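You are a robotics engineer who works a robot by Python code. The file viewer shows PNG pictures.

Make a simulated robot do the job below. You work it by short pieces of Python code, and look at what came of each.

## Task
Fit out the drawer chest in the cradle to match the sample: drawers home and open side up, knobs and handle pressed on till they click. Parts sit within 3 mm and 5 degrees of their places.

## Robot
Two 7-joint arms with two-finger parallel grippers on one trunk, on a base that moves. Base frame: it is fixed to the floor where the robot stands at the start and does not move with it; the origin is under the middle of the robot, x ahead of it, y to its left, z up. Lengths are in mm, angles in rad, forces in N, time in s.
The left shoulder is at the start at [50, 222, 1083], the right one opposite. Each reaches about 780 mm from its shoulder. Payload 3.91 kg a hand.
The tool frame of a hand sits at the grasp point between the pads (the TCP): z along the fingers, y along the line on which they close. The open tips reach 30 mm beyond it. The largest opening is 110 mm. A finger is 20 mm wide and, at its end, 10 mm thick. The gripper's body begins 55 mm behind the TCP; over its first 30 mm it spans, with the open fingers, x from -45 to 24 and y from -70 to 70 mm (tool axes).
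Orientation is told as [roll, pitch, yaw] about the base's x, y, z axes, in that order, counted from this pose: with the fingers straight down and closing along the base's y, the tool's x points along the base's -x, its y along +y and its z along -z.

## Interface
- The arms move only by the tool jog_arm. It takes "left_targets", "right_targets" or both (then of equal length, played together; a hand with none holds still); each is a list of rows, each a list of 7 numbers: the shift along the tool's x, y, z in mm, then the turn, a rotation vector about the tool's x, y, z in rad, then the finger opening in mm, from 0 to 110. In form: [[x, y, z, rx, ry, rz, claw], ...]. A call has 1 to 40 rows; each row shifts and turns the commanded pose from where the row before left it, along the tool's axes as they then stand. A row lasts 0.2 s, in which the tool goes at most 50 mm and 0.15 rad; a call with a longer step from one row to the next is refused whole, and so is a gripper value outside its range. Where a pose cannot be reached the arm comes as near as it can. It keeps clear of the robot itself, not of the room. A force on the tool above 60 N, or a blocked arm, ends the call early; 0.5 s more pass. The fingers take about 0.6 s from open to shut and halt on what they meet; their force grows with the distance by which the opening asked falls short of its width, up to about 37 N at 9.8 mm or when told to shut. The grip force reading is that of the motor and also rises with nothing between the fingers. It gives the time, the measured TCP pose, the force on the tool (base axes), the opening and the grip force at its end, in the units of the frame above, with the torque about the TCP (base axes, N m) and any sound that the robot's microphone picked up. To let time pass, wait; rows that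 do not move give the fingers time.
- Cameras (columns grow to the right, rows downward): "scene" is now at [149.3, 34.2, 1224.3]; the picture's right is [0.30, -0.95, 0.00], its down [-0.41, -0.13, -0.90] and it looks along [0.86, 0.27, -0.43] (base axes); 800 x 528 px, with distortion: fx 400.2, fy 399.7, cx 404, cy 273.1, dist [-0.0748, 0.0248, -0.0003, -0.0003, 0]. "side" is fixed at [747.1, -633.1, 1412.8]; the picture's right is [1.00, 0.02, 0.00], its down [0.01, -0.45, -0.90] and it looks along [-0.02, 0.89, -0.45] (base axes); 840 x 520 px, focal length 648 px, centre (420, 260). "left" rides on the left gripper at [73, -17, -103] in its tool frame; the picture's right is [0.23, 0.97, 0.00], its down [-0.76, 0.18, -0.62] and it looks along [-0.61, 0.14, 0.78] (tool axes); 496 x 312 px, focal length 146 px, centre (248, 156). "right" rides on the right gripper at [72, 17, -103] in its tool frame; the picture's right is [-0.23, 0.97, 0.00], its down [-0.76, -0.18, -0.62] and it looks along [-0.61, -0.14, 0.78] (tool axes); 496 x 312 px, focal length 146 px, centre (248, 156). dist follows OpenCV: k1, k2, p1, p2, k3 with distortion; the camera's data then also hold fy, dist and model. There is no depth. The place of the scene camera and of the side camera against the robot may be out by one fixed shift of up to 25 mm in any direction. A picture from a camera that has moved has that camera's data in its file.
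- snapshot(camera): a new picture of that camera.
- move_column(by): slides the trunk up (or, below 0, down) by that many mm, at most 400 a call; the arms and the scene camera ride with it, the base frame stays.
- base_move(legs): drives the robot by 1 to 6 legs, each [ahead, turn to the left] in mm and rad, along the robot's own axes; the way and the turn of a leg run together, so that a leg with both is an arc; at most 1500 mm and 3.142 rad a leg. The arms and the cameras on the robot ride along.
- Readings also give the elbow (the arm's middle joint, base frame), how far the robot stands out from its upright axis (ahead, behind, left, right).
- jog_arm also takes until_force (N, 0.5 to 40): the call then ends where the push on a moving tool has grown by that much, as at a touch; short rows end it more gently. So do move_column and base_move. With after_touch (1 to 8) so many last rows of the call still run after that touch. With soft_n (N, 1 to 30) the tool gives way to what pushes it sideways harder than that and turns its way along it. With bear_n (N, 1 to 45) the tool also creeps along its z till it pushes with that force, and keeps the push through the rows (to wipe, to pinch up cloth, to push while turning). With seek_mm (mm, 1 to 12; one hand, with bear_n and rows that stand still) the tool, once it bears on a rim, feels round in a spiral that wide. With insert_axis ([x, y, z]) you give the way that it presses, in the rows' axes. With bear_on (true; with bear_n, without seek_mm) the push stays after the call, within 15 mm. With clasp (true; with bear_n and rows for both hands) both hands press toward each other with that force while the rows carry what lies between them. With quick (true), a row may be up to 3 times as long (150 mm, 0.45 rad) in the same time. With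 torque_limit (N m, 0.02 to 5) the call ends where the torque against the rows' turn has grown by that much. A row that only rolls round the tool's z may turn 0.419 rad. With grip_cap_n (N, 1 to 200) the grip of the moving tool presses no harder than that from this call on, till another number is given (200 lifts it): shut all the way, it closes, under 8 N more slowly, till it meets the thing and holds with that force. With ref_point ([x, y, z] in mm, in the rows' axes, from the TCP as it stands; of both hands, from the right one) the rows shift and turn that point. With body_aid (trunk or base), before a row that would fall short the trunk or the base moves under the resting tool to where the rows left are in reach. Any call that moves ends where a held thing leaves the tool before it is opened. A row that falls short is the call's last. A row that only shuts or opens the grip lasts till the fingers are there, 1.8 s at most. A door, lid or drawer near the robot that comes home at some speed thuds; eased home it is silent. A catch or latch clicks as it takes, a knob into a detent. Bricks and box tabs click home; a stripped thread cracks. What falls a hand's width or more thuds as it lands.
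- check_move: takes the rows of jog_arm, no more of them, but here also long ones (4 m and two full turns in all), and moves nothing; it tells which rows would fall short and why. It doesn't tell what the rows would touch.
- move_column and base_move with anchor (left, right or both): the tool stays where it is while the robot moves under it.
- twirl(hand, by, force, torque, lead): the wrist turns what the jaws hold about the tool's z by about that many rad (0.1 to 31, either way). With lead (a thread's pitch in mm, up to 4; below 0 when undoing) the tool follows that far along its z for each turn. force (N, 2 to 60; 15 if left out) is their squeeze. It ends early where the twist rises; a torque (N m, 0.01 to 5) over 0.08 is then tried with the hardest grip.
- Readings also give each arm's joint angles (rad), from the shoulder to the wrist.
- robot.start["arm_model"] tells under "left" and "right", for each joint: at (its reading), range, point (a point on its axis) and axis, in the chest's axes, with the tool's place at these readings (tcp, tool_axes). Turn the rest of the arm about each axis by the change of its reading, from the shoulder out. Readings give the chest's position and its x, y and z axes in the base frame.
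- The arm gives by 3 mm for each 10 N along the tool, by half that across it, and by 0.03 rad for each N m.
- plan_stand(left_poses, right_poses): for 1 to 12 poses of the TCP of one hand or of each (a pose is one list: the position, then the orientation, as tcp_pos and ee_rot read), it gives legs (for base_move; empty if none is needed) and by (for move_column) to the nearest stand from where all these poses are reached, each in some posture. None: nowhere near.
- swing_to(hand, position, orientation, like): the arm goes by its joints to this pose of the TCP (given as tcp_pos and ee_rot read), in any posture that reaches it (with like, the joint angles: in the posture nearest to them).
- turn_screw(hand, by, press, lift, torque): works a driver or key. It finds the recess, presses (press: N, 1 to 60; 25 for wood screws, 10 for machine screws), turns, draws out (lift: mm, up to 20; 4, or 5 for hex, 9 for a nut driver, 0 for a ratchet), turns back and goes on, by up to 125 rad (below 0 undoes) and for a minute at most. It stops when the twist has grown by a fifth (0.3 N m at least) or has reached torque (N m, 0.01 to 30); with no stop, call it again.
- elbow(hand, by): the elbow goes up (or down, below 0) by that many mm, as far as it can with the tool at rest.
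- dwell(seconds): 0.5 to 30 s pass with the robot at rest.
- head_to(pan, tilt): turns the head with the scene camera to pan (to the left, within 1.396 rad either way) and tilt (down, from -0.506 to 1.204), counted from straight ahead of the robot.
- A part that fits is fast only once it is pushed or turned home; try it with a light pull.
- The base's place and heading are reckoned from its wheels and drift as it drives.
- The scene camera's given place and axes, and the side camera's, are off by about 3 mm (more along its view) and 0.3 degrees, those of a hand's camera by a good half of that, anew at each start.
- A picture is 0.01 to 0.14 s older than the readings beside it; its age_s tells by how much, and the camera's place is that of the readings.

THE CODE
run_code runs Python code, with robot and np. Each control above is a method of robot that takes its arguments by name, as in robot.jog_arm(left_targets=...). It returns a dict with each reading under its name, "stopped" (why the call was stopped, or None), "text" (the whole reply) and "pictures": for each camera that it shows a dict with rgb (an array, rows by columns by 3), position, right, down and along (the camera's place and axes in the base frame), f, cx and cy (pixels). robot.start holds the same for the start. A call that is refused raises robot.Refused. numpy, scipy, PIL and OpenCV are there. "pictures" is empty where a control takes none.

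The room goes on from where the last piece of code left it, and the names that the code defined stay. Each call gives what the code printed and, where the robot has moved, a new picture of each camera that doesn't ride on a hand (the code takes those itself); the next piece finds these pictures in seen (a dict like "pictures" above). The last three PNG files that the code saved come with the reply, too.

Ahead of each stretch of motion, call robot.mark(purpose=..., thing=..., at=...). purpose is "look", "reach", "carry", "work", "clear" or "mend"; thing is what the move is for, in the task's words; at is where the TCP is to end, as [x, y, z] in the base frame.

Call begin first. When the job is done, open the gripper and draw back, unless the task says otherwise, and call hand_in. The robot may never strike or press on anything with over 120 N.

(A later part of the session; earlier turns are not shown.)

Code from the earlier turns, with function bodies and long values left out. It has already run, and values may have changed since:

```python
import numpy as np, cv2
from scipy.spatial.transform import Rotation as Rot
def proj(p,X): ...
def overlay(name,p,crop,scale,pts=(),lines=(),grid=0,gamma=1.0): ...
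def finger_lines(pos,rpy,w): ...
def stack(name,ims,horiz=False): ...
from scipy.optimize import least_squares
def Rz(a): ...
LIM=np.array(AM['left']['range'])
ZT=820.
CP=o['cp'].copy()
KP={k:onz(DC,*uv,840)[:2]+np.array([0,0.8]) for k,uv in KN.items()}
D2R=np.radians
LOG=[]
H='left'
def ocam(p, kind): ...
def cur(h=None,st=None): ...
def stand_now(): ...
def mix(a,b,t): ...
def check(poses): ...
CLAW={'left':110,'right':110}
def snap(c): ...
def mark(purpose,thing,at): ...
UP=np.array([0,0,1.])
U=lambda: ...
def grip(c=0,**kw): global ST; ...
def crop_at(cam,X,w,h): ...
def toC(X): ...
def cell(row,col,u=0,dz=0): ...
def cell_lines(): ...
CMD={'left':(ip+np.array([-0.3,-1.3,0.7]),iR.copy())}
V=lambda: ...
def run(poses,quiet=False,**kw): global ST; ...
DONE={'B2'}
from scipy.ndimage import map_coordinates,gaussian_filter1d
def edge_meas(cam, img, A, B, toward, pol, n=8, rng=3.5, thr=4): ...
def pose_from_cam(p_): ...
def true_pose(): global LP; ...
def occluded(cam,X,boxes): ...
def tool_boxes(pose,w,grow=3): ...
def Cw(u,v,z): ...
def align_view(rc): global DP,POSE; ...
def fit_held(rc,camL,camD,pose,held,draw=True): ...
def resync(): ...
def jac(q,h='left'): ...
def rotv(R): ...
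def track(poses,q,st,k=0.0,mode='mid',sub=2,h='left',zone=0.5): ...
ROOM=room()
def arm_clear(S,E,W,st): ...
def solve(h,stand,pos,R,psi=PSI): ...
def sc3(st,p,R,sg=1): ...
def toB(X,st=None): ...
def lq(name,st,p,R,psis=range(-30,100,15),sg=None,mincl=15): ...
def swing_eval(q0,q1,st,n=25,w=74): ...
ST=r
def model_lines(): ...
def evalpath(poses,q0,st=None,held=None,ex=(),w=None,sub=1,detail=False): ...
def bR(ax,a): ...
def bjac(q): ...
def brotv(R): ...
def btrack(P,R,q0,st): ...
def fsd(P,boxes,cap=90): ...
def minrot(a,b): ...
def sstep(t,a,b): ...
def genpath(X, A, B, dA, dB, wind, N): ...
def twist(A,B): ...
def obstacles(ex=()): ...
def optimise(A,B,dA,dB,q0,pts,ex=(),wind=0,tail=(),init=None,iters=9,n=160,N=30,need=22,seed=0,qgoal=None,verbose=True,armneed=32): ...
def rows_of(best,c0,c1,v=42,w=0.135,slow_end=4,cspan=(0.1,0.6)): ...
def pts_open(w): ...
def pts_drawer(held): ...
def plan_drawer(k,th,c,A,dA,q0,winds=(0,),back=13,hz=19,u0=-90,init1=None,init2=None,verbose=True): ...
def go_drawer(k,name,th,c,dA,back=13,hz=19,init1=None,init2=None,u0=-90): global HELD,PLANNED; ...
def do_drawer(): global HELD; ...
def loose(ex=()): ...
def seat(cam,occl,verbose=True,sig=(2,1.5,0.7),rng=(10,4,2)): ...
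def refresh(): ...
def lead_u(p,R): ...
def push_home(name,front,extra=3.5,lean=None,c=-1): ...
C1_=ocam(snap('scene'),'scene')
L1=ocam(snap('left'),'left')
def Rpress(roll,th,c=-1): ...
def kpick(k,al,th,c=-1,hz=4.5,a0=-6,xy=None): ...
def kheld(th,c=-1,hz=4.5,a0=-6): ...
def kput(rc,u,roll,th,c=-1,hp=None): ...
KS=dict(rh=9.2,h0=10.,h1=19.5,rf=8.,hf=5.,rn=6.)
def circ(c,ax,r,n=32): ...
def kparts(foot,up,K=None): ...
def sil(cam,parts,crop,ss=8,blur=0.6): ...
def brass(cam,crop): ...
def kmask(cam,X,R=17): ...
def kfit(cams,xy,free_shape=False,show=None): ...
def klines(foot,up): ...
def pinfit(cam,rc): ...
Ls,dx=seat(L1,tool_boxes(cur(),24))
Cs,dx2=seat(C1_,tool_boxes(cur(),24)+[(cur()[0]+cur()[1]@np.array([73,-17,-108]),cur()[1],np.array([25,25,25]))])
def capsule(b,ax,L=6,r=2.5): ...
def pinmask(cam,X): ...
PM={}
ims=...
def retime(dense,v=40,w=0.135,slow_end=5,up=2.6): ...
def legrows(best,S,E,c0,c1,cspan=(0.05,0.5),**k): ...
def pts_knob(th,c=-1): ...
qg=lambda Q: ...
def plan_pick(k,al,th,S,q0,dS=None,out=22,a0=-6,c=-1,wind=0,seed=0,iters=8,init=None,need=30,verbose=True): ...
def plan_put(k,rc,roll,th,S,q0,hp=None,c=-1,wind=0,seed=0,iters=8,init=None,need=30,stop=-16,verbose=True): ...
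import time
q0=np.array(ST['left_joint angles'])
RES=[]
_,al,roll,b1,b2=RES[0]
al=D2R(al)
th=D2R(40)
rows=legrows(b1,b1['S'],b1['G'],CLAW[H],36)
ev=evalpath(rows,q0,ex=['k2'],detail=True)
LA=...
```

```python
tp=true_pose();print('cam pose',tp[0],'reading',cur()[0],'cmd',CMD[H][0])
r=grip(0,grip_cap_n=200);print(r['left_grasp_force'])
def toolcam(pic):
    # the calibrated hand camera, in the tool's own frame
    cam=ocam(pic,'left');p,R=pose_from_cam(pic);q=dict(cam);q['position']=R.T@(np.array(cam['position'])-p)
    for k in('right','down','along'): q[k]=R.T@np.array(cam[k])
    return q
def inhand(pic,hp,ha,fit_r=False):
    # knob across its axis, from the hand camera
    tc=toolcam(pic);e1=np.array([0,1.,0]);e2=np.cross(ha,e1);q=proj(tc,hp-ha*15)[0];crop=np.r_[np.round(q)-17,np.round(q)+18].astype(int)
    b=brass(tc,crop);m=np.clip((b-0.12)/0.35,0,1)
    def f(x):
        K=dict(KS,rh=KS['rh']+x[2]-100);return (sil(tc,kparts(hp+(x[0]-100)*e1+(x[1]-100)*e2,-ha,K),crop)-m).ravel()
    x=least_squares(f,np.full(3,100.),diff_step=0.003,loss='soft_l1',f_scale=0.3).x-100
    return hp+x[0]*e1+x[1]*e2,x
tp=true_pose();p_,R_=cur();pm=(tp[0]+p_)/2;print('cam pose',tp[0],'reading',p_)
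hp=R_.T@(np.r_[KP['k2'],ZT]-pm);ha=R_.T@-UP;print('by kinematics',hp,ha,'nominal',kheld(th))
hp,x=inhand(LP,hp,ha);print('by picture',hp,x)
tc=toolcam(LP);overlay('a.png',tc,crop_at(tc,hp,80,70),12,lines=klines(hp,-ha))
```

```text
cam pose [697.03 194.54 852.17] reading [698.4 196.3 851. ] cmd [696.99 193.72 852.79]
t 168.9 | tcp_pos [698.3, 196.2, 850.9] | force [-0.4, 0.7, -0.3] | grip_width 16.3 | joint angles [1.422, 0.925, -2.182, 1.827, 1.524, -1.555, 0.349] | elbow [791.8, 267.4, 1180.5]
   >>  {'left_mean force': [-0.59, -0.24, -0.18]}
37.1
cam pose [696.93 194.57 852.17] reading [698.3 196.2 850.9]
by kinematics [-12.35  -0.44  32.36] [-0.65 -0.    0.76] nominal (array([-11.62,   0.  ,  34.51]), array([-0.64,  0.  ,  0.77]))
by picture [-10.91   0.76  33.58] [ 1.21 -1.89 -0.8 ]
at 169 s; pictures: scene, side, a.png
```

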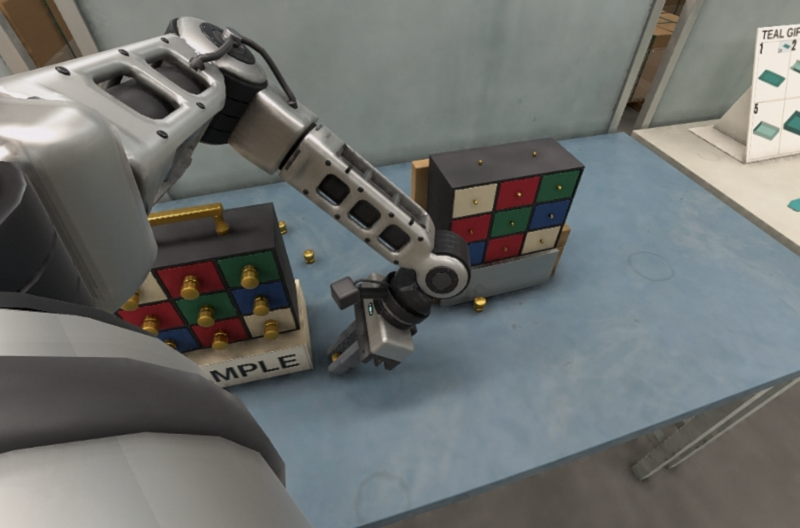

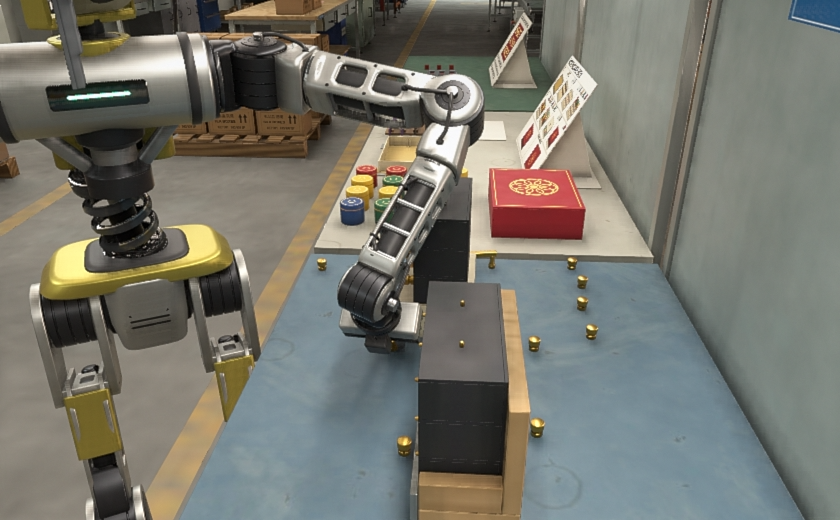

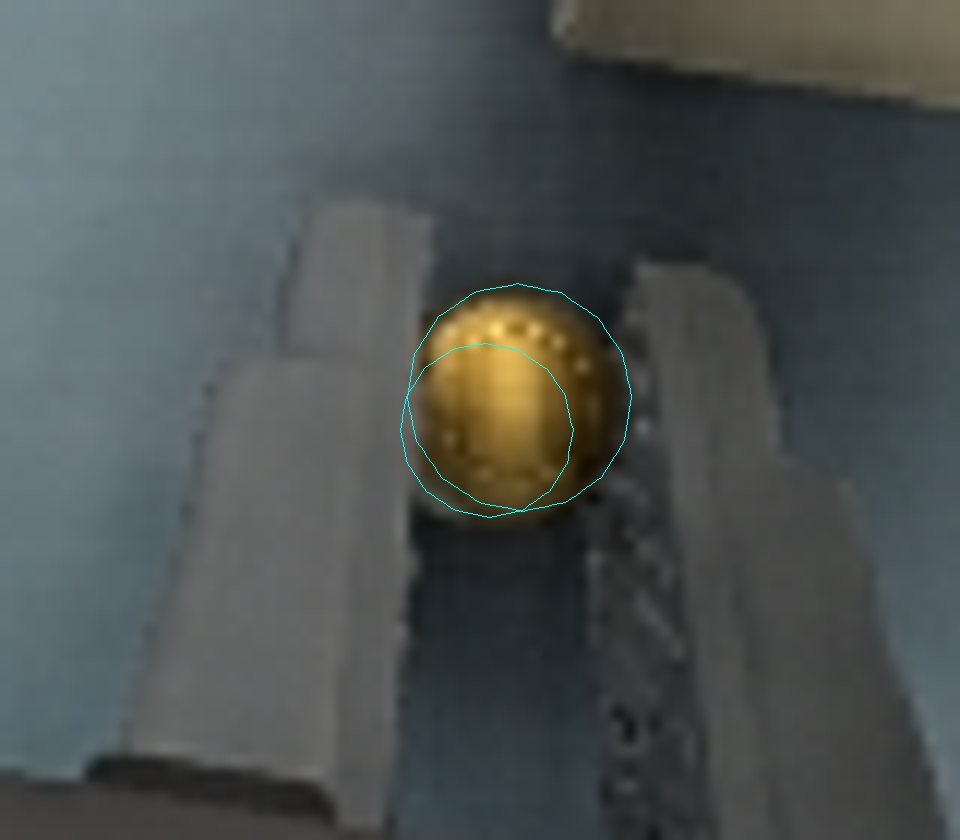

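```python
KS.update(rh=9.0,rf=7.5)
xy=kfit([LA],KP['k2']);pa,Ra=pose_from_cam(LP);hp0=Ra.T@(np.r_[xy,ZT]-pa);print(hp0)
hp=hp0.copy();hp[1]=0;hp=hp+ha*((R_.T@(np.r_[xy,ZT]-pm)-hp)@ha);print(hp)
q0=np.array(ST['left_joint angles']);resync();DONE.add('k2')
b2=plan_put('k2',(0,0),0,th,CMD[H],q0,hp=hp,init=(b2['x'][2:5],b2['x'][5:8]),iters=10)
rows=legrows(b2,CMD[H],b2['G'],0,0)
ev=evalpath(rows,q0,w=18,detail=True)
if check(rows) and ev['arm']>25:
    mark('carry','knob',b2['G'][0]);r=run(rows)
    tp=true_pose();LB=ocam(LP,'left')
    overlay('a.png',LB,(130,40,370,200),6,lines=klines(tp[0]+tp[1]@hp,-tp[1]@ha)+cell_lines())
    print(toC(tp[0]+tp[1]@hp)-toC(cell(0,0,0,21)),toC(cur()[0]+cur()[1]@hp)-toC(cell(0,0,0,21)))
```

```text
[-11.55   0.    33.82]
[-11.16   0.    33.36]
   cmd resynced by [ 0.62  1.17 -1.25]
cost 31 T 25 margin 0.25 arm 44 hand slack 2 err 0.0 |q6| 1.61 [1.91, 0.61, -2.25, 1.98, 1.07, -1.69, 2.48]
rows 21 err 0.0 margin 0.25 (j6) arm 44 hand 11 dq 0.14 q [1.9, 0.56, -2.23, 2.01, 1.1, -1.73, 2.53]
   arm  [44, 44, 46, 56, 71, 87, 103, 110, 108, 107, 106, 106, 106, 106, 106, 106, 106, 106, 106, 108, 109]
   hand [22, 34, 49, 42, 44, 50, 55, 62, 72, 80, 86, 81, 74, 67, 60, 52, 45, 38, 31, 19, 11]
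check: every row is in reach
t 173.6 | tcp_pos [705.3, -1.0, 1022.9] | force [-0.1, -0.2, -0.5] | grip_width 16.3 | joint angles [1.888, 0.565, -2.227, 2.002, 1.091, -1.737, 2.529] | elbow [742.7, 176.5, 1295.1]
   reading-cmd [1.8 0.5 0.5] 0.006
[-14.17   0.94   1.83] [-14.2    0.68   0.72]
at 174 s; pictures: scene, side, a.png
```

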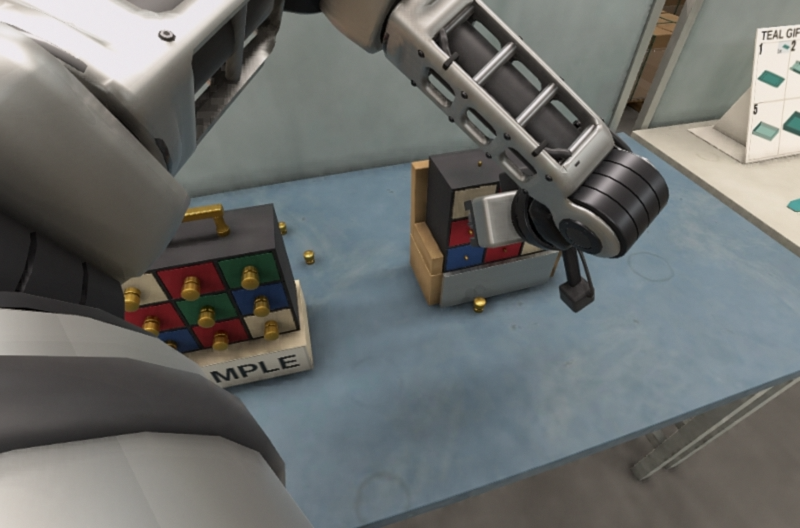

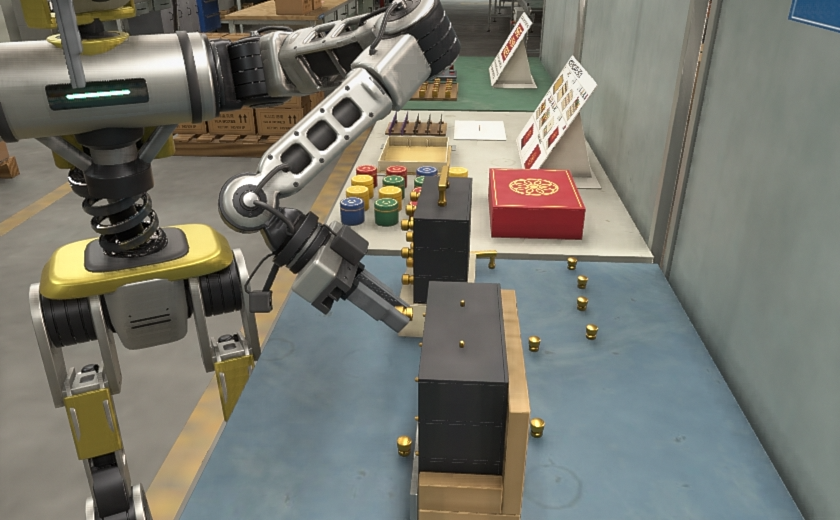

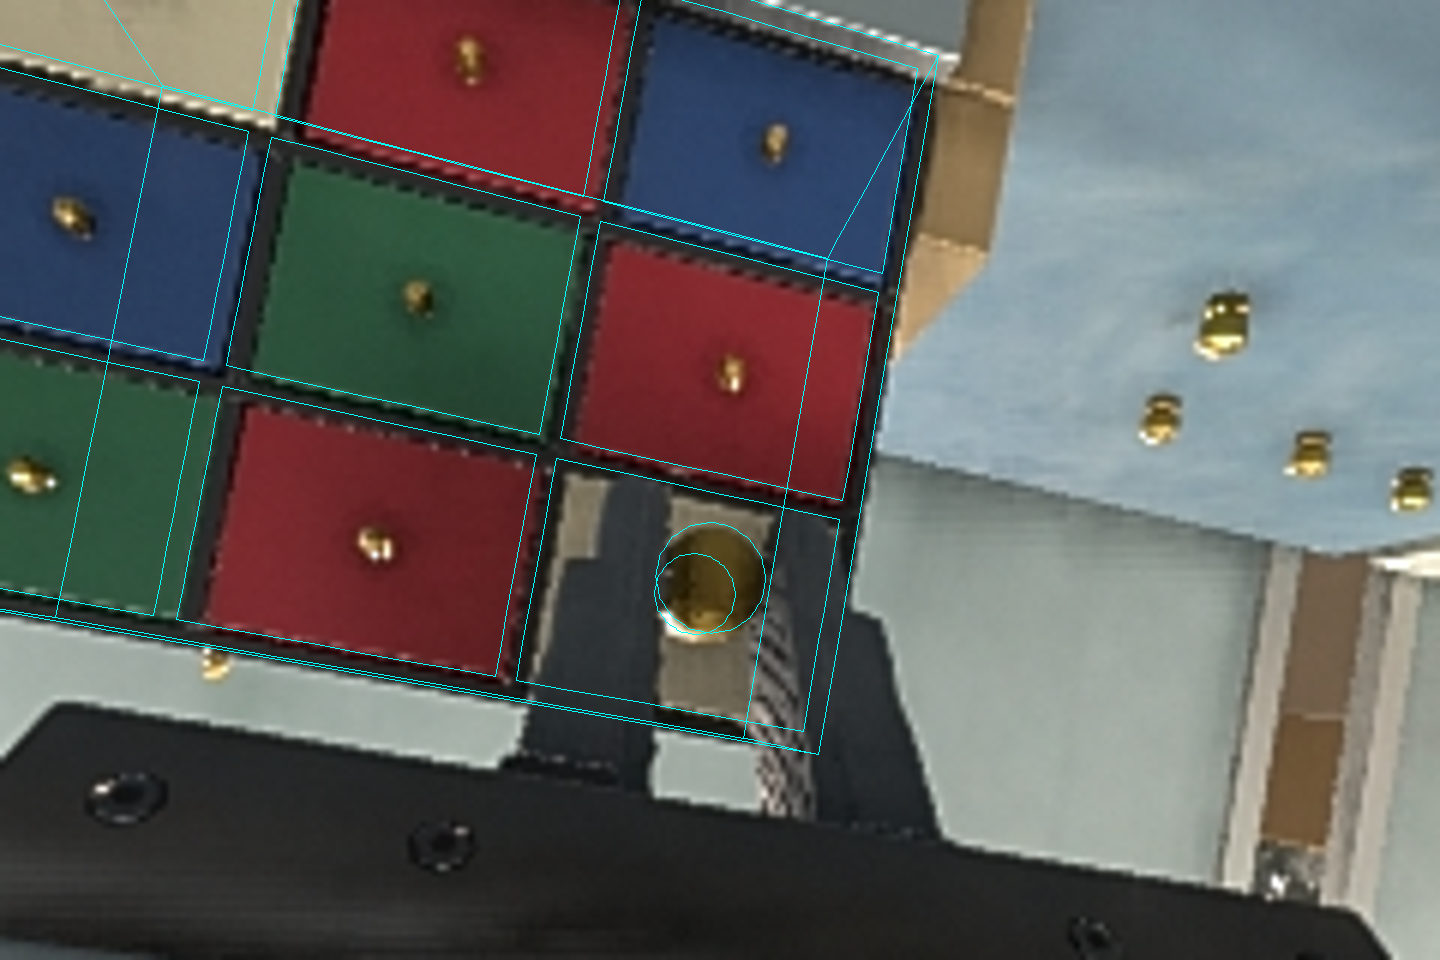

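```python
def moved(cam,x):
    q=dict(cam);Rc=Rz(CP[3]);Q=Rot.from_rotvec(Rc@x[3:6]*1e-3).as_matrix();q['position']=np.array(cam['position'])+Rc@x[:3]
    for k in('right','down','along'): q[k]=Q@np.array(cam[k])
    return q
KNOBS=set()
def seat6(cam,occl,verbose=True,sig=(5,3,2,6,6,6)):
    img=cam['rgb'].astype(float);img=img.max(2)+0.7*(img.max(2)-img.min(2));x=np.zeros(15);cells=[(r,c) for r in range(3) for c in range(3)]
    occl=list(occl)+[(cell(*rc,-10,21),Rz(CP[3]),np.array([11,11,11.])) for rc in KNOBS]
    for it,rg in enumerate((5.5,3,1.6,1.6)):
        cm=moved(cam,x);M=[]
        for j,(r_,c) in enumerate(cells):
            for a,b,tw in [((28,5),(28,37),(1,0)),((-28,5),(-28,37),(-1,0)),((-23,42),(23,42),(0,1)),((-23,0),(23,0),(0,-1))]:
                A=cell(r_,c,0,a[1])+a[0]*V();B=cell(r_,c,0,b[1])+b[0]*V();o=x[6+j]*V()
                if r_==2 and tw[1]==-1: continue
                for t,uv,nn,g in edge_meas(cm,img,A+o,B+o,tw[0]*V()+tw[1]*UP,-1,n=8,rng=rg,thr=6):
                    X=A+(B-A)*t
                    if not occluded(cm,X,occl): M.append((X,uv,nn,min(g,25)/25,j,tw[0]*V()+tw[1]*UP))
        XX=np.array([m[0] for m in M]);UV=np.array([m[1] for m in M]);NN=np.array([m[2] for m in M]);WW=np.array([m[3] for m in M]);J=np.array([m[4] for m in M]);TW=np.array([m[5] for m in M])
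        res=lambda y:((proj(moved(cam,y),XX+y[6+J][:,None]*V()+y[15]*TW)-UV)*NN).sum(1)
        r=least_squares(lambda y:np.r_[res(y)*WW/0.6,y[:6]/np.array(sig),y[6:15]/0.6,y[15]/0.3],np.r_[x,0],loss='soft_l1');x=r.x[:15]
    if verbose: print('seated by',x[:6],'drawer dv',x[6:].round(1),'grow %.2f n %d rms %.2f'%(r.x[15],len(M),np.sqrt(np.mean(res(r.x)**2))))
    return moved(cam,x),x
def front_lines(x=None):
    L=[]
    for r_ in range(3):
        for c in range(3):
            o=0 if x is None else x[6+3*r_+c];P=[cell(r_,c,0,z)+(v+o)*V() for v,z in((28,0),(28,42),(-28,42),(-28,0))];L+=list(zip(P,P[1:]+P[:1]))
            L.append((cell(r_,c,0,21)+o*V(),cell(r_,c,-6,21)+o*V()))
    return L
def in_world(cs,tc,X):
    # a point of the tool's frame, by way of the seated camera
    Rc=np.c_[cs['right'],cs['down'],cs['along']]@np.linalg.inv(np.c_[tc['right'],tc['down'],tc['along']]);return np.array(cs['position'])+Rc@(X-tc['position']),Rc
Ls,x=seat6(LB,tool_boxes(tp,17,grow=2));tc=toolcam(LP)
ft,Rw=in_world(Ls,tc,hp);print('foot from pin (u,v,z)',toC(ft)-toC(cell(0,0,0,21)),'axis',Rz(CP[3]).T@Rw@ha)
for rc in [(r,c) for r in range(3) for c in range(3) if (r,c)!=(0,0)]:
    m,cr=pinmask(Ls,cell(*rc,-3,21))
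    f=lambda y:(sil(Ls,capsule(cell(*rc,0,21)+(y[0]-100)*V()+(y[1]-100)*UP,-U(),6),cr)-m).ravel()
    print(rc,least_squares(f,np.full(2,100.),diff_step=0.003).x-100,end='; ')
overlay('a.png',Ls,(130,40,330,180),7,lines=klines(ft,-Rw@ha)+front_lines(x))
SB=ocam(snap('side'),'side');overlay('b.png',SB,crop_at(SB,ft,70,60),12,lines=klines(ft,-Rw@ha)+[(cell(0,0,0,21),cell(0,0,-6,21))])
```

```text
seated by [-4.26 -1.75 -1.15 -0.31  2.48 -2.81] drawer dv [-0.3  0.   0.8 -0.5 -0.4 -0.5  0.1  0.6  0.6] grow 0.27 n 240 rms 0.19
foot from pin (u,v,z) [-18.44  -1.26   0.28] axis [ 1.   -0.01  0.01]
(0, 1) [0.08 0.35]; (0, 2) [0.61 0.09]; (1, 0) [-0.08  0.12]; (1, 1) [-0.69 -0.37]; (1, 2) [-1.09 -0.21]; (2, 0) [ 0.43 -0.65]; (2, 1) [ 0.42 -0.67]; (2, 2) [ 0.42 -0.55];
at 174 s; pictures: a.png, b.png
```

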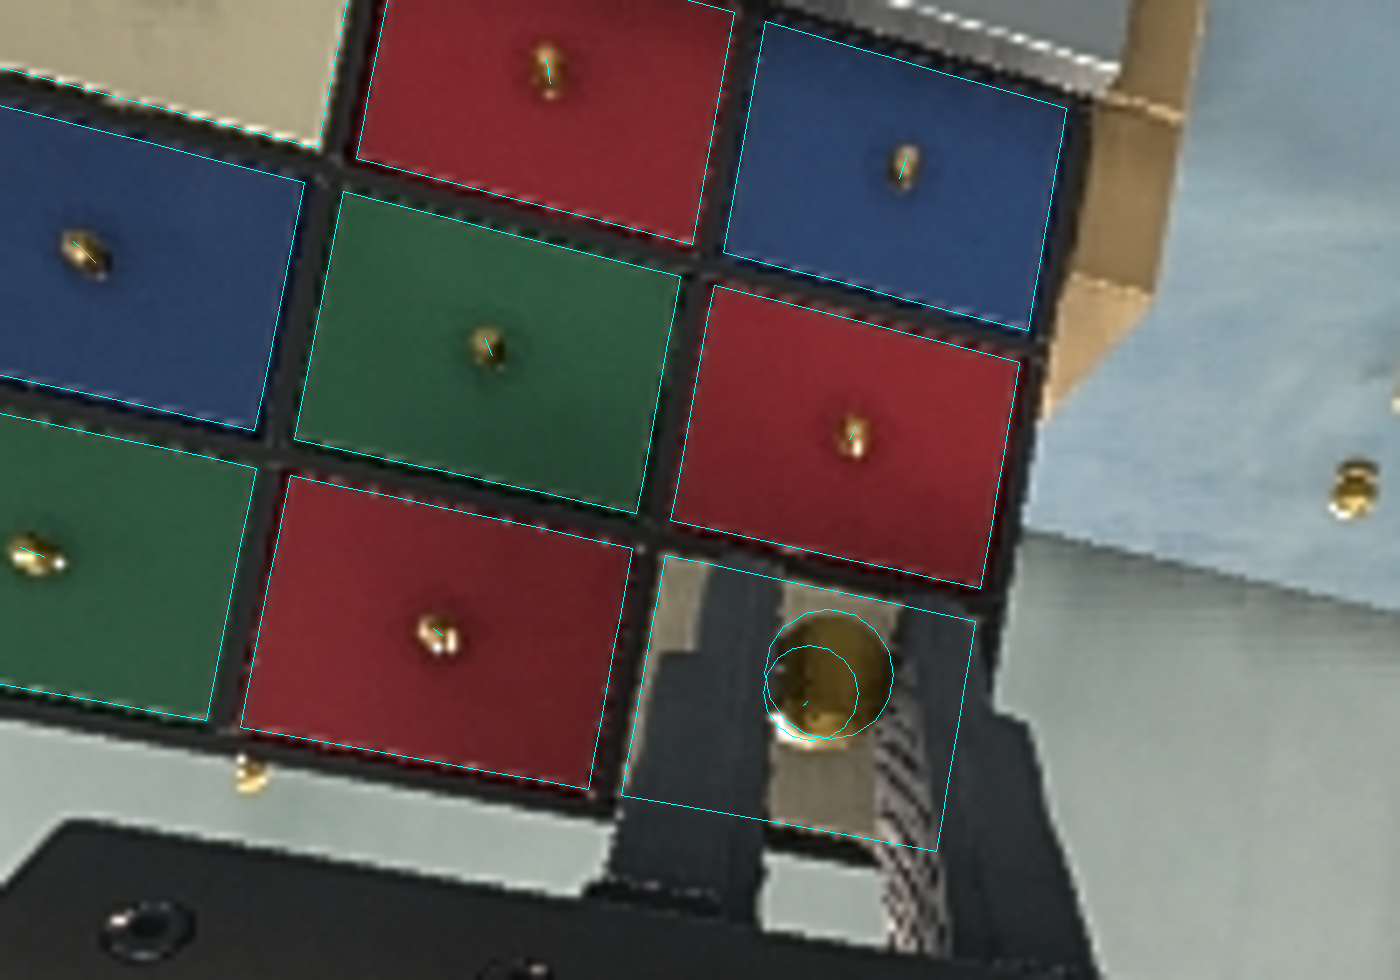

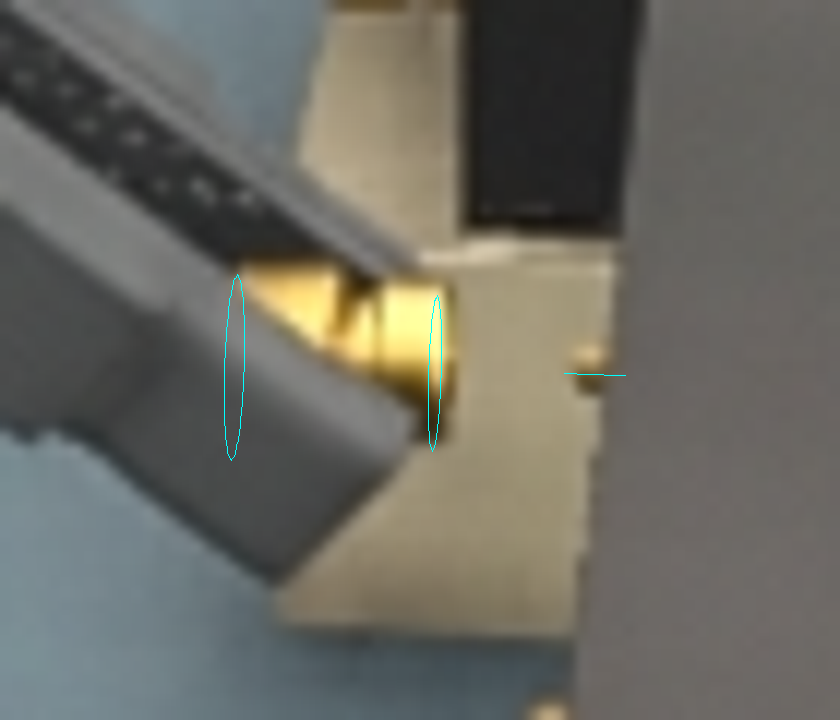

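```python
KS.update(h1=20.,h0=10.,hf=6.,rf=7.6)
def knob_a(pic,hp,ha,verbose=True):
    # offset of the held knob across the pads, from its upper and lower outline
    tc=toolcam(pic);e1=np.array([0,1.,0]);e2=np.cross(ha,e1);img=tc['rgb'].astype(float);out=[]
    for sg in(1,-1):
        o=[]
        for ang in D2R(np.array([-12,0,12,24,36.])):
            d=sg*e2*np.cos(ang)+e1*np.sin(ang);C=[(hp-ha*h_+d*r_) for h_,r_ in((KS['h1'],KS['rh']),(KS['h0'],KS['rh']),(0,KS['rf']),(KS['hf'],KS['rf']))]
            n=proj(tc,C[0]+d)[0]-proj(tc,C[0])[0];n/=np.linalg.norm(n);X=max(C,key=lambda X:proj(tc,X)[0]@n);q=proj(tc,X)[0];s_=np.arange(-4,4.01,0.1);P=q+s_[:,None]*n
            pr=np.stack([map_coordinates(img[...,c],[P[:,1],P[:,0]],order=3) for c in range(3)],1);bg=pr[-8:].mean(0);dist=np.linalg.norm(pr-bg,axis=1)
            g=-gaussian_filter1d(dist,4,order=1);i=10+np.argmax(g[10:-10]);o.append(s_[i]/((proj(tc,X+e2)[0]-q)@n))
        out.append(np.array(o))
    if verbose: print('outline offsets',out[0].round(1),out[1].round(1))
    return hp+e2*(np.median(out[0])+np.median(out[1]))/2
hp2=knob_a(LP,hp,ha);ft,Rw=in_world(Ls,tc,hp2);e=toC(ft)-toC(cell(0,0,0,21));e[1]-=x[6];print(hp2,e)
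p,R=CMD[H];lat=-1.0*-V()-1.1*UP
rows=[(p+lat*min(1,(i+1)/2)+U()*d,R,0) for i,d in enumerate([4,8,11,13,15,17,19,21])]
mark('work','knob',rows[-1][0]);F0=np.array(ST['left_force'])
r=run(rows,until_force=5);print(r['text'][:400]);print('went',Rz(CP[3]).T@(CMD[H][0]-p))
tp=true_pose();LB=ocam(LP,'left');Ls,x=seat6(LB,tool_boxes(tp,17,grow=2));hp3=knob_a(LP,hp2,ha);ft,Rw=in_world(Ls,toolcam(LP),hp3);print(toC(ft)-toC(cell(0,0,0,21)))
SB=ocam(snap('side'),'side');stack('a.png',[overlay(None,Ls,crop_at(Ls,ft,80,70),9,lines=klines(ft,-Rw@ha)+front_lines(x)),overlay(None,SB,crop_at(SB,ft,60,52),12)],True)
```

```text
outline offsets [0.6 0.6 0.4 0.3 0.9] [-3.  -2.7 -3.  -3.2  0.9]
[-10.26   0.    34.13] [-18.43  -0.92  -0.9 ]
t 175.9 | tcp_pos [721.1, -1.4, 1022.3] | force [-0.8, -0.6, 0.6] | grip_width 16.3 | joint angles [1.895, 0.611, -2.241, 1.988, 1.059, -1.707, 2.482] | elbow [749.3, 185.4, 1290.6]
   >> stopped in row 8 (left hand): the force on the tool changed by as much as was asked; the commanded pose now lies on the row's line, as far along as the tool got {'heard': 'snap'}
   reading-cmd [0.  0.2 1. ] 0.001
t: 175.9
left_tcp_pos: [721.1, -1.4, 1022.3]
left_ee_rot: [0.001, -0.874, -0.061]
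left_force: [-0.8, -0.6, 0.6]
left_ft_torque: [0.03, 0.04, 0.0]
left_grip_width: 16.3
left_grasp_force: 36.8
left_joint angles: [1.895, 0.611, -2.241, 1.988, 1.059, -1.707, 2.482]
left_elbow: [749.3, 185.4, 1290.6]
right_tcp_pos: [386.7, -90.6, 1314.5]
right_ee_rot: [0.0, 0.002, -1.15]
right_force: [0.1, 0.9, 0.3]
ri
went [17.51  1.   -1.1 ]
seated by [-2.96 -0.24 -1.5  -0.43  4.02 -1.95] drawer dv [-0.2 -0.   0.7 -0.5 -0.4 -0.5  0.1  0.5  0.6] grow 0.25 n 243 rms 0.19
outline offsets [1.7 1.  1.  1.2 1.8] [-2.9 -2.5 -3.  -2.9 -1.8]
[-1.04 -0.62 -2.68]
at 176 s; pictures: scene, side, a.png
```

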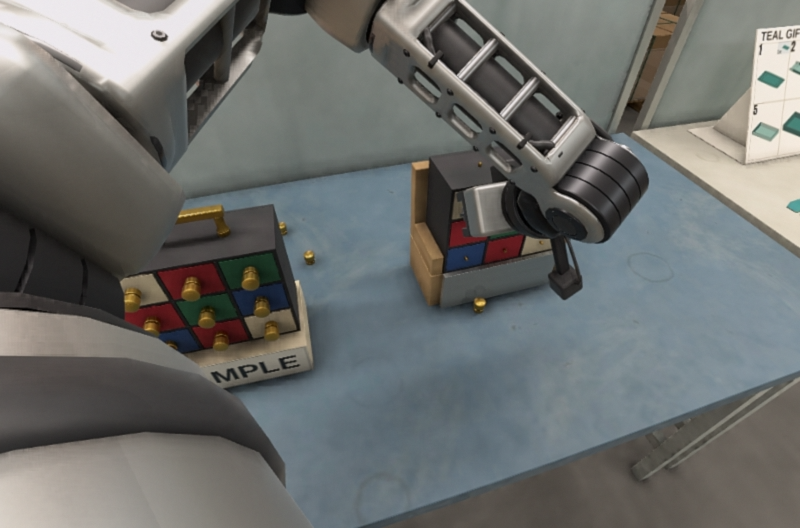

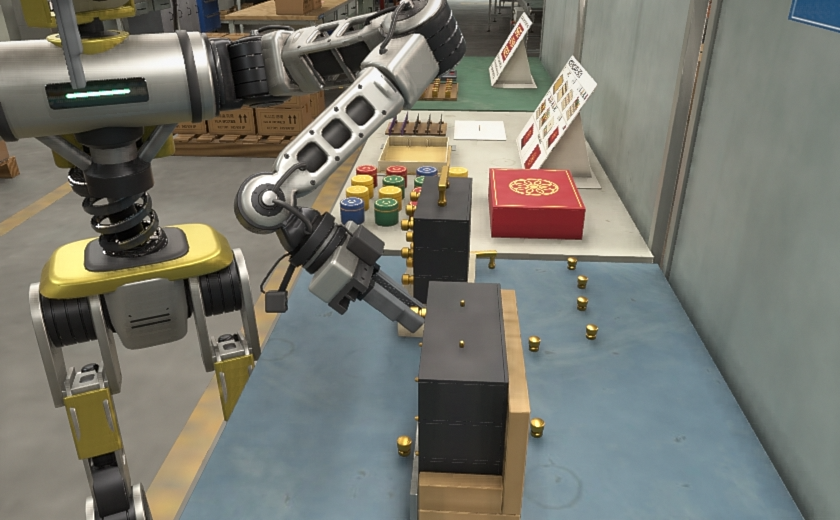

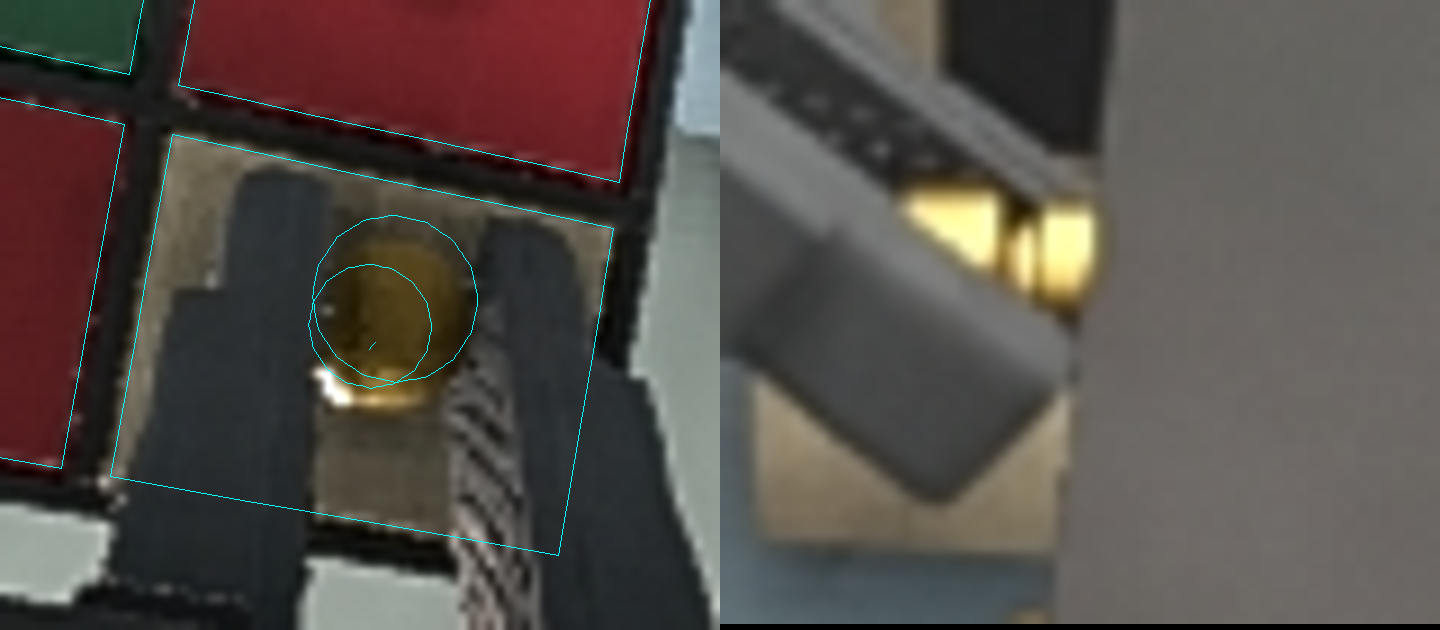

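```python
p,R=CMD[H];mark('work','knob',p-3.5*U())
S_before=SB;L_before=LB
r=run([(p-U()*d,R,0) for d in(1.7,3.5)],until_force=4);print('went',Rz(CP[3]).T@(CMD[H][0]-p))
tp=true_pose();LB=ocam(LP,'left');SB=ocam(snap('side'),'side');cr=crop_at(S_before,ft,60,52);cl=crop_at(L_before,ft,80,70)
stack('a.png',[stack('t.png',[overlay(None,L_before,cl,8),overlay(None,S_before,cr,11)],True),stack('t.png',[overlay(None,LB,cl,8),overlay(None,SB,cr,11)],True)])
```

```text
t 176.8 | tcp_pos [719.2, -1.2, 1022.7] | force [1.1, -0.3, 3.0] | grip_width 16.3 | joint angles [1.89, 0.6, -2.239, 1.988, 1.059, -1.717, 2.492] | elbow [746.1, 182.1, 1292.5]
   reading-cmd [1.6 0.2 1.4] 0.006
went [-3.5  0.   0. ]
at 177 s; pictures: scene, side, t.png, a.png
```

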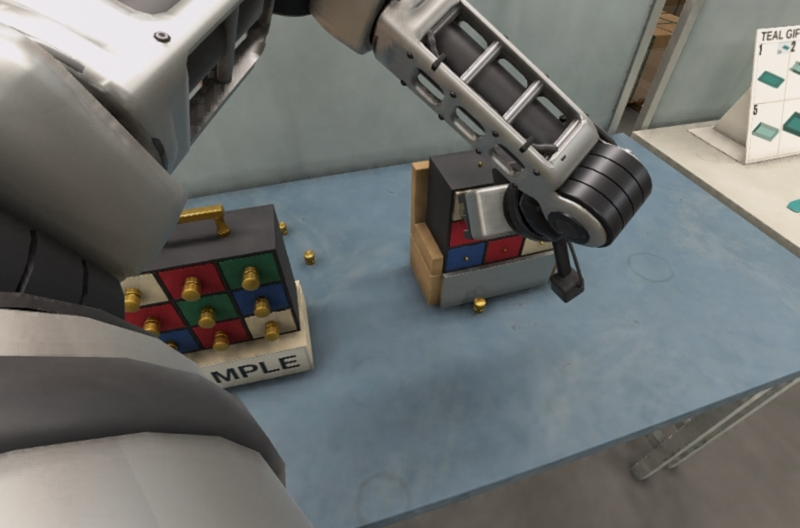

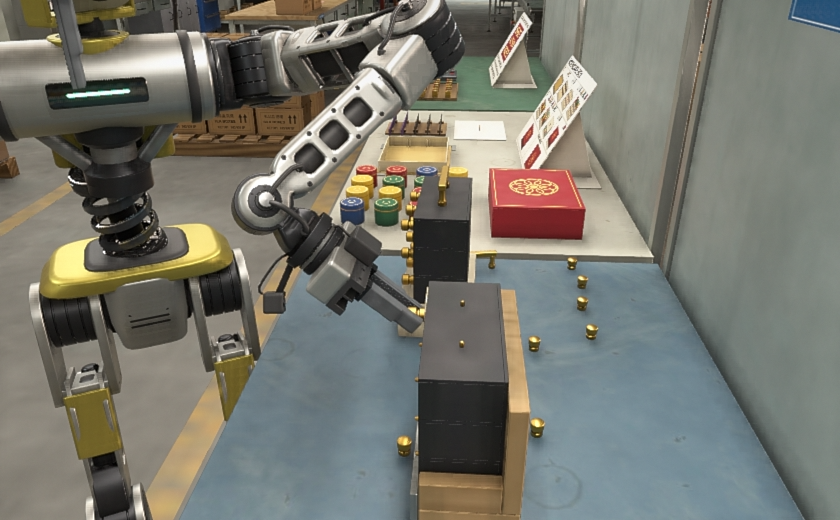

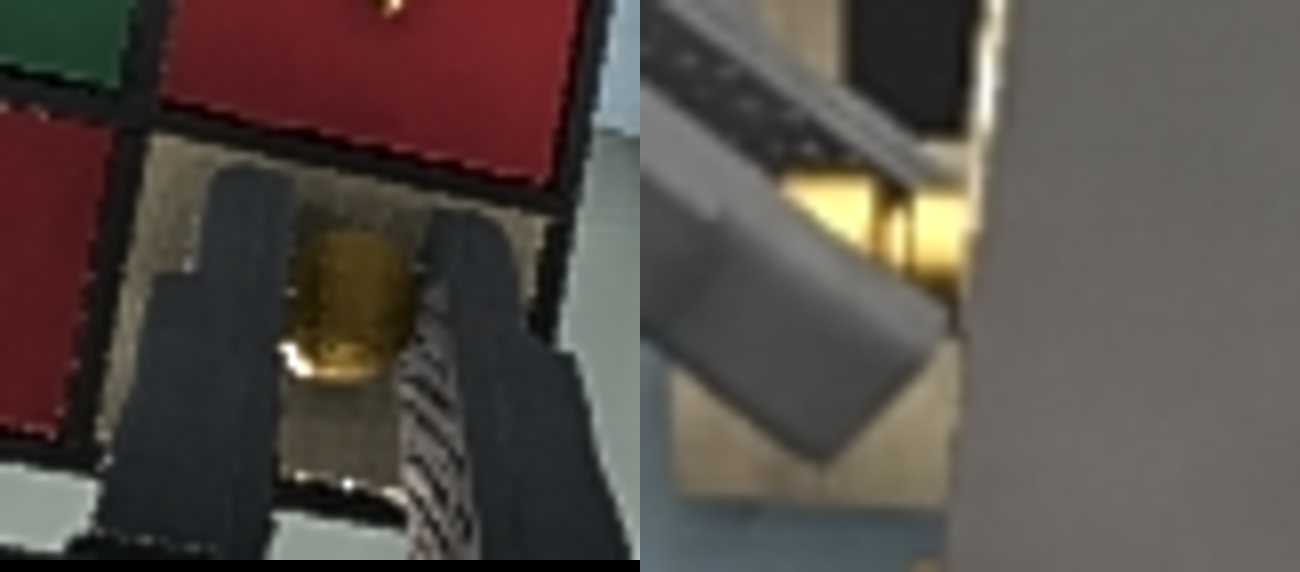

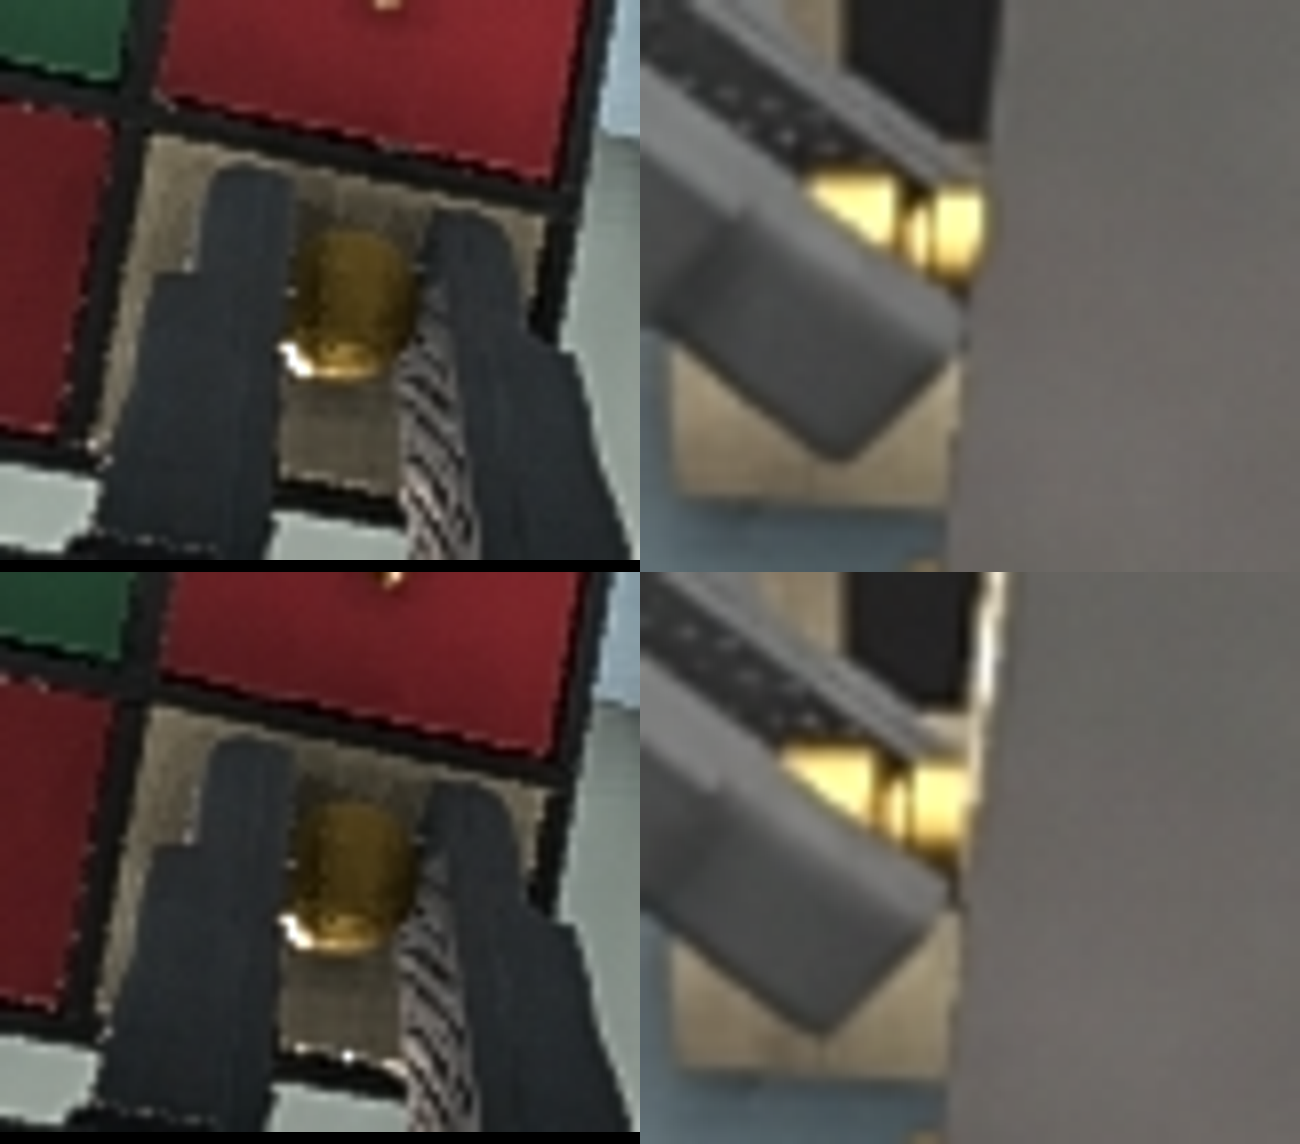

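```python
p,R=CMD[H];mark('work','knob',p+4*U())
r=run([(p+U()*d+0.6*UP,R,0) for d in(2.5,4.5,6,7.5)],until_force=6);print('went',Rz(CP[3]).T@(CMD[H][0]-p))
tp=true_pose();LB=ocam(LP,'left');Ls,x=seat6(LB,tool_boxes(tp,17,grow=2));ft,Rw=in_world(Ls,toolcam(LP),hp);print(toC(ft)-toC(cell(0,0,0,21)))
def fitted(rc):
    KNOBS.add(rc);ROOM['kn%d%d'%rc]=(cell(*rc,-10,21),Rz(CP[3]),np.array([10,9.,9.]))
fitted((0,0))
q0=np.array(ST['left_joint angles']);RES=[]
for thd in(42,):
  th=D2R(thd);al=np.pi+CP[3]
  for wind in(0,1,-1):
    G=kpick('k3',al,th,a0=-3.5);tw=twist(CMD[H],G)+2*np.pi*wind
    if abs(tw)>4: continue
    print(wind,tw);b1=plan_pick('k3',al,th,CMD[H],q0,a0=-3.5,wind=wind,iters=10)
    if b1['cost']<90:
      for roll in(0,15):
        E=kput((2,0),-16,D2R(roll),th)
        for w2 in(0,1,-1):
          t2=twist(G,E)+2*np.pi*w2
          if abs(t2)<4 and t2*tw<0:
            b2=plan_put('k3',(2,0),D2R(roll),th,b1['G'],b1['qend'],wind=w2,iters=10);RES.append((b1['cost']+b2['cost'],thd,roll,wind,w2,b1,b2))
print([x_[:5] for x_ in RES])
```

```text
t 178.3 | tcp_pos [722.1, -1.5, 1022.3] | force [-0.7, 0.8, 0.1] | grip_width 16.3 | joint angles [1.892, 0.613, -2.238, 1.988, 1.058, -1.71, 2.48] | elbow [750.4, 186.7, 1291.6]
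   >> stopped in row 4 (left hand): the force on the tool changed by as much as was asked; the commanded pose now lies on the row's line, as far along as the tool got {}
   reading-cmd [0.  0.2 0.4] 0.003
went [ 4.5 -0.   0.6]
seated by [-2.38 -1.02 -1.11  0.58  3.93 -2.41] drawer dv [-0.2 -0.1  0.7 -0.4 -0.5 -0.5  0.1  0.5  0.6] grow 0.26 n 246 rms 0.21
[-1.23 -0.42 -0.61]
0 -3.141592653589793
cost 258 T 33 margin 0.02 arm -8 hand slack 1 err 319.6 |q6| 1.24 [0.39, -0.38, 0.5, 1.64, -1.25, -1.24, 2.98]
1 3.141592653589793
cost 40 T 40 margin 0.26 arm 66 hand slack 0 err 0.0 |q6| 1.48 [1.42, 0.5, -2.16, 1.62, 0.85, -1.48, -0.63]
cost 42 T 40 margin 0.27 arm 66 hand slack 2 err 0.0 |q6| 1.51 [1.6, 0.59, -2.2, 1.84, 0.87, -1.64, 2.53]
cost 44 T 39 margin 0.26 arm 66 hand slack 1 err 0.0 |q6| 1.53 [1.62, 0.47, -2.24, 1.68, 1.08, -1.68, 2.31]
[(np.float64(82.319038528188), 42, 0, 1, -1), (np.float64(83.72866443240662), 42, 15, 1, 0)]
at 178 s; pictures: scene, side
```

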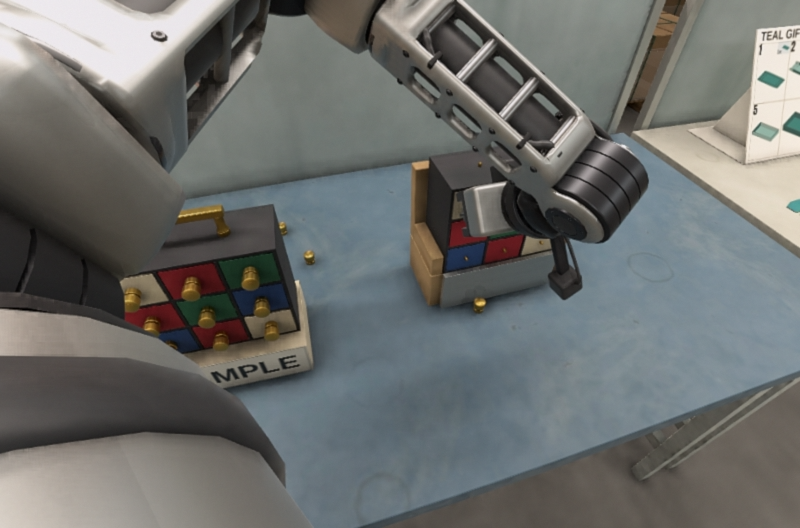

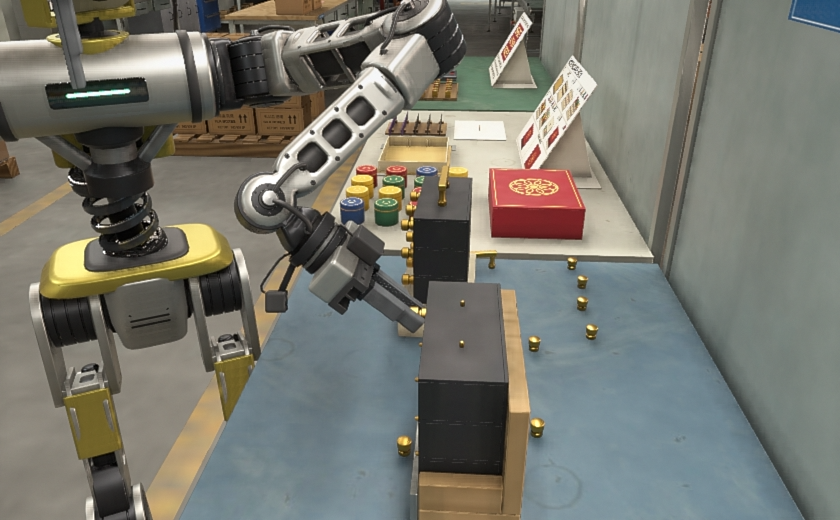

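```python
def winds(A,B,lim=4.3): return [w for w in(0,1,-1) if abs(twist(A,B)+2*np.pi*w)<lim]
RES=[]
for thd in(38,42):
    th=D2R(thd);al=np.pi+CP[3]
    b1=plan_pick('k3',al,th,CMD[H],q0,a0=-3.5,c=1,iters=10)
    for rc in((2,0),(1,0)):
      for roll in(-15,0,15):
        E=kput(rc,-16,D2R(roll),th,c=1)
        for w2 in winds(b1['G'],E):
            if twist(b1['G'],E)+2*np.pi*w2<0: continue
            print(thd,rc,roll,w2,end=' ');b2=plan_put('k3',rc,D2R(roll),th,b1['G'],b1['qend'],c=1,wind=w2,iters=9);RES.append((b1['cost']+b2['cost'],thd,rc,roll,w2,b1,b2))
RES.sort(key=lambda a:a[0]);print([x_[:5] for x_ in RES])
```

```text
cost 11 T 6 margin 0.26 arm 66 hand slack 0 err 0.0 |q6| 1.36 [1.51, 0.49, -2.26, 1.63, 0.95, -1.36, 2.52]
38 (2, 0) -15 0 cost 49 T 44 margin 0.25 arm 66 hand slack 2 err 0.0 |q6| 1.40 [1.56, 0.64, -2.24, 1.94, 0.63, -1.66, -0.34]
38 (2, 0) 0 0 cost 48 T 42 margin 0.27 arm 66 hand slack 2 err 0.0 |q6| 1.39 [1.62, 0.53, -2.27, 1.83, 0.87, -1.66, -0.55]
38 (2, 0) 15 1 cost 48 T 40 margin 0.25 arm 66 hand slack 2 err 0.0 |q6| 1.41 [1.63, 0.42, -2.3, 1.68, 1.07, -1.69, -0.78]
38 (1, 0) -15 0 cost 47 T 40 margin 0.24 arm 66 hand slack 2 err 0.0 |q6| 1.40 [1.72, 0.66, -2.26, 2.04, 0.74, -1.68, -0.37]
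38 (1, 0) 0 0 cost 46 T 39 margin 0.25 arm 66 hand slack 0 err 0.0 |q6| 1.41 [1.77, 0.55, -2.29, 1.92, 0.97, -1.68, -0.58]
38 (1, 0) 15 1 cost 48 T 37 margin 0.24 arm 66 hand slack 2 err 0.0 |q6| 1.41 [1.78, 0.44, -2.32, 1.77, 1.16, -1.7, -0.8]
cost 13 T 6 margin 0.26 arm 66 hand slack 1 err 0.0 |q6| 1.41 [1.49, 0.45, -2.28, 1.62, 0.93, -1.41, 2.57]
42 (2, 0) -15 0 cost 45 T 44 margin 0.30 arm 66 hand slack 2 err 0.0 |q6| 1.43 [1.56, 0.7, -2.18, 1.97, 0.63, -1.61, -0.4]
42 (2, 0) 0 0 cost 45 T 42 margin 0.25 arm 66 hand slack 2 err 0.0 |q6| 1.43 [1.61, 0.58, -2.22, 1.84, 0.88, -1.63, -0.6]
42 (2, 0) 15 1 cost 45 T 41 margin 0.26 arm 66 hand slack 2 err 0.0 |q6| 1.43 [1.62, 0.47, -2.24, 1.68, 1.08, -1.68, -0.83]
42 (1, 0) -15 0 cost 43 T 40 margin 0.29 arm 66 hand slack 2 err 0.0 |q6| 1.46 [1.72, 0.72, -2.22, 2.06, 0.75, -1.63, -0.42]
42 (1, 0) 0 0 cost 42 T 38 margin 0.27 arm 66 hand slack 2 err 0.0 |q6| 1.46 [1.76, 0.61, -2.23, 1.92, 0.98, -1.66, -0.63]
42 (1, 0) 15 1 cost 43 T 37 margin 0.25 arm 66 hand slack 2 err 0.0 |q6| 1.45 [1.77, 0.49, -2.26, 1.76, 1.18, -1.7, -0.85]
[(np.float64(54.90586403817553), 42, (1, 0), 0, 0), (np.float64(55.9460708166555), 42, (1, 0), 15, 1), (np.float64(55.98886912921288), 42, (1, 0), -15, 0), (np.float64(57.287853685107734), 38, (1, 0), 0, 0), (np.float64(57.56862419590201), 42, (2, 0), 0, 0), (np.float64(57.59957347086131), 42, (2, 0), 15, 1), (np.float64(58.01680273598087), 42, (2, 0), -15, 0), (np.float64(58.5860941673848), 38, (1, 0), -15, 0), (np.float64(59.077431630668855), 38, (1, 0), 15, 1), (np.float64(59.27118817260799), 38, (2, 0), 0, 0), (np.float64(59.51005180833373), 38, (2, 0), 15, 1), (np.float64(59.88575707269557), 38, (2, 0), -15, 0)]
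at 178 s; pictures: none, as the robot has not moved
```

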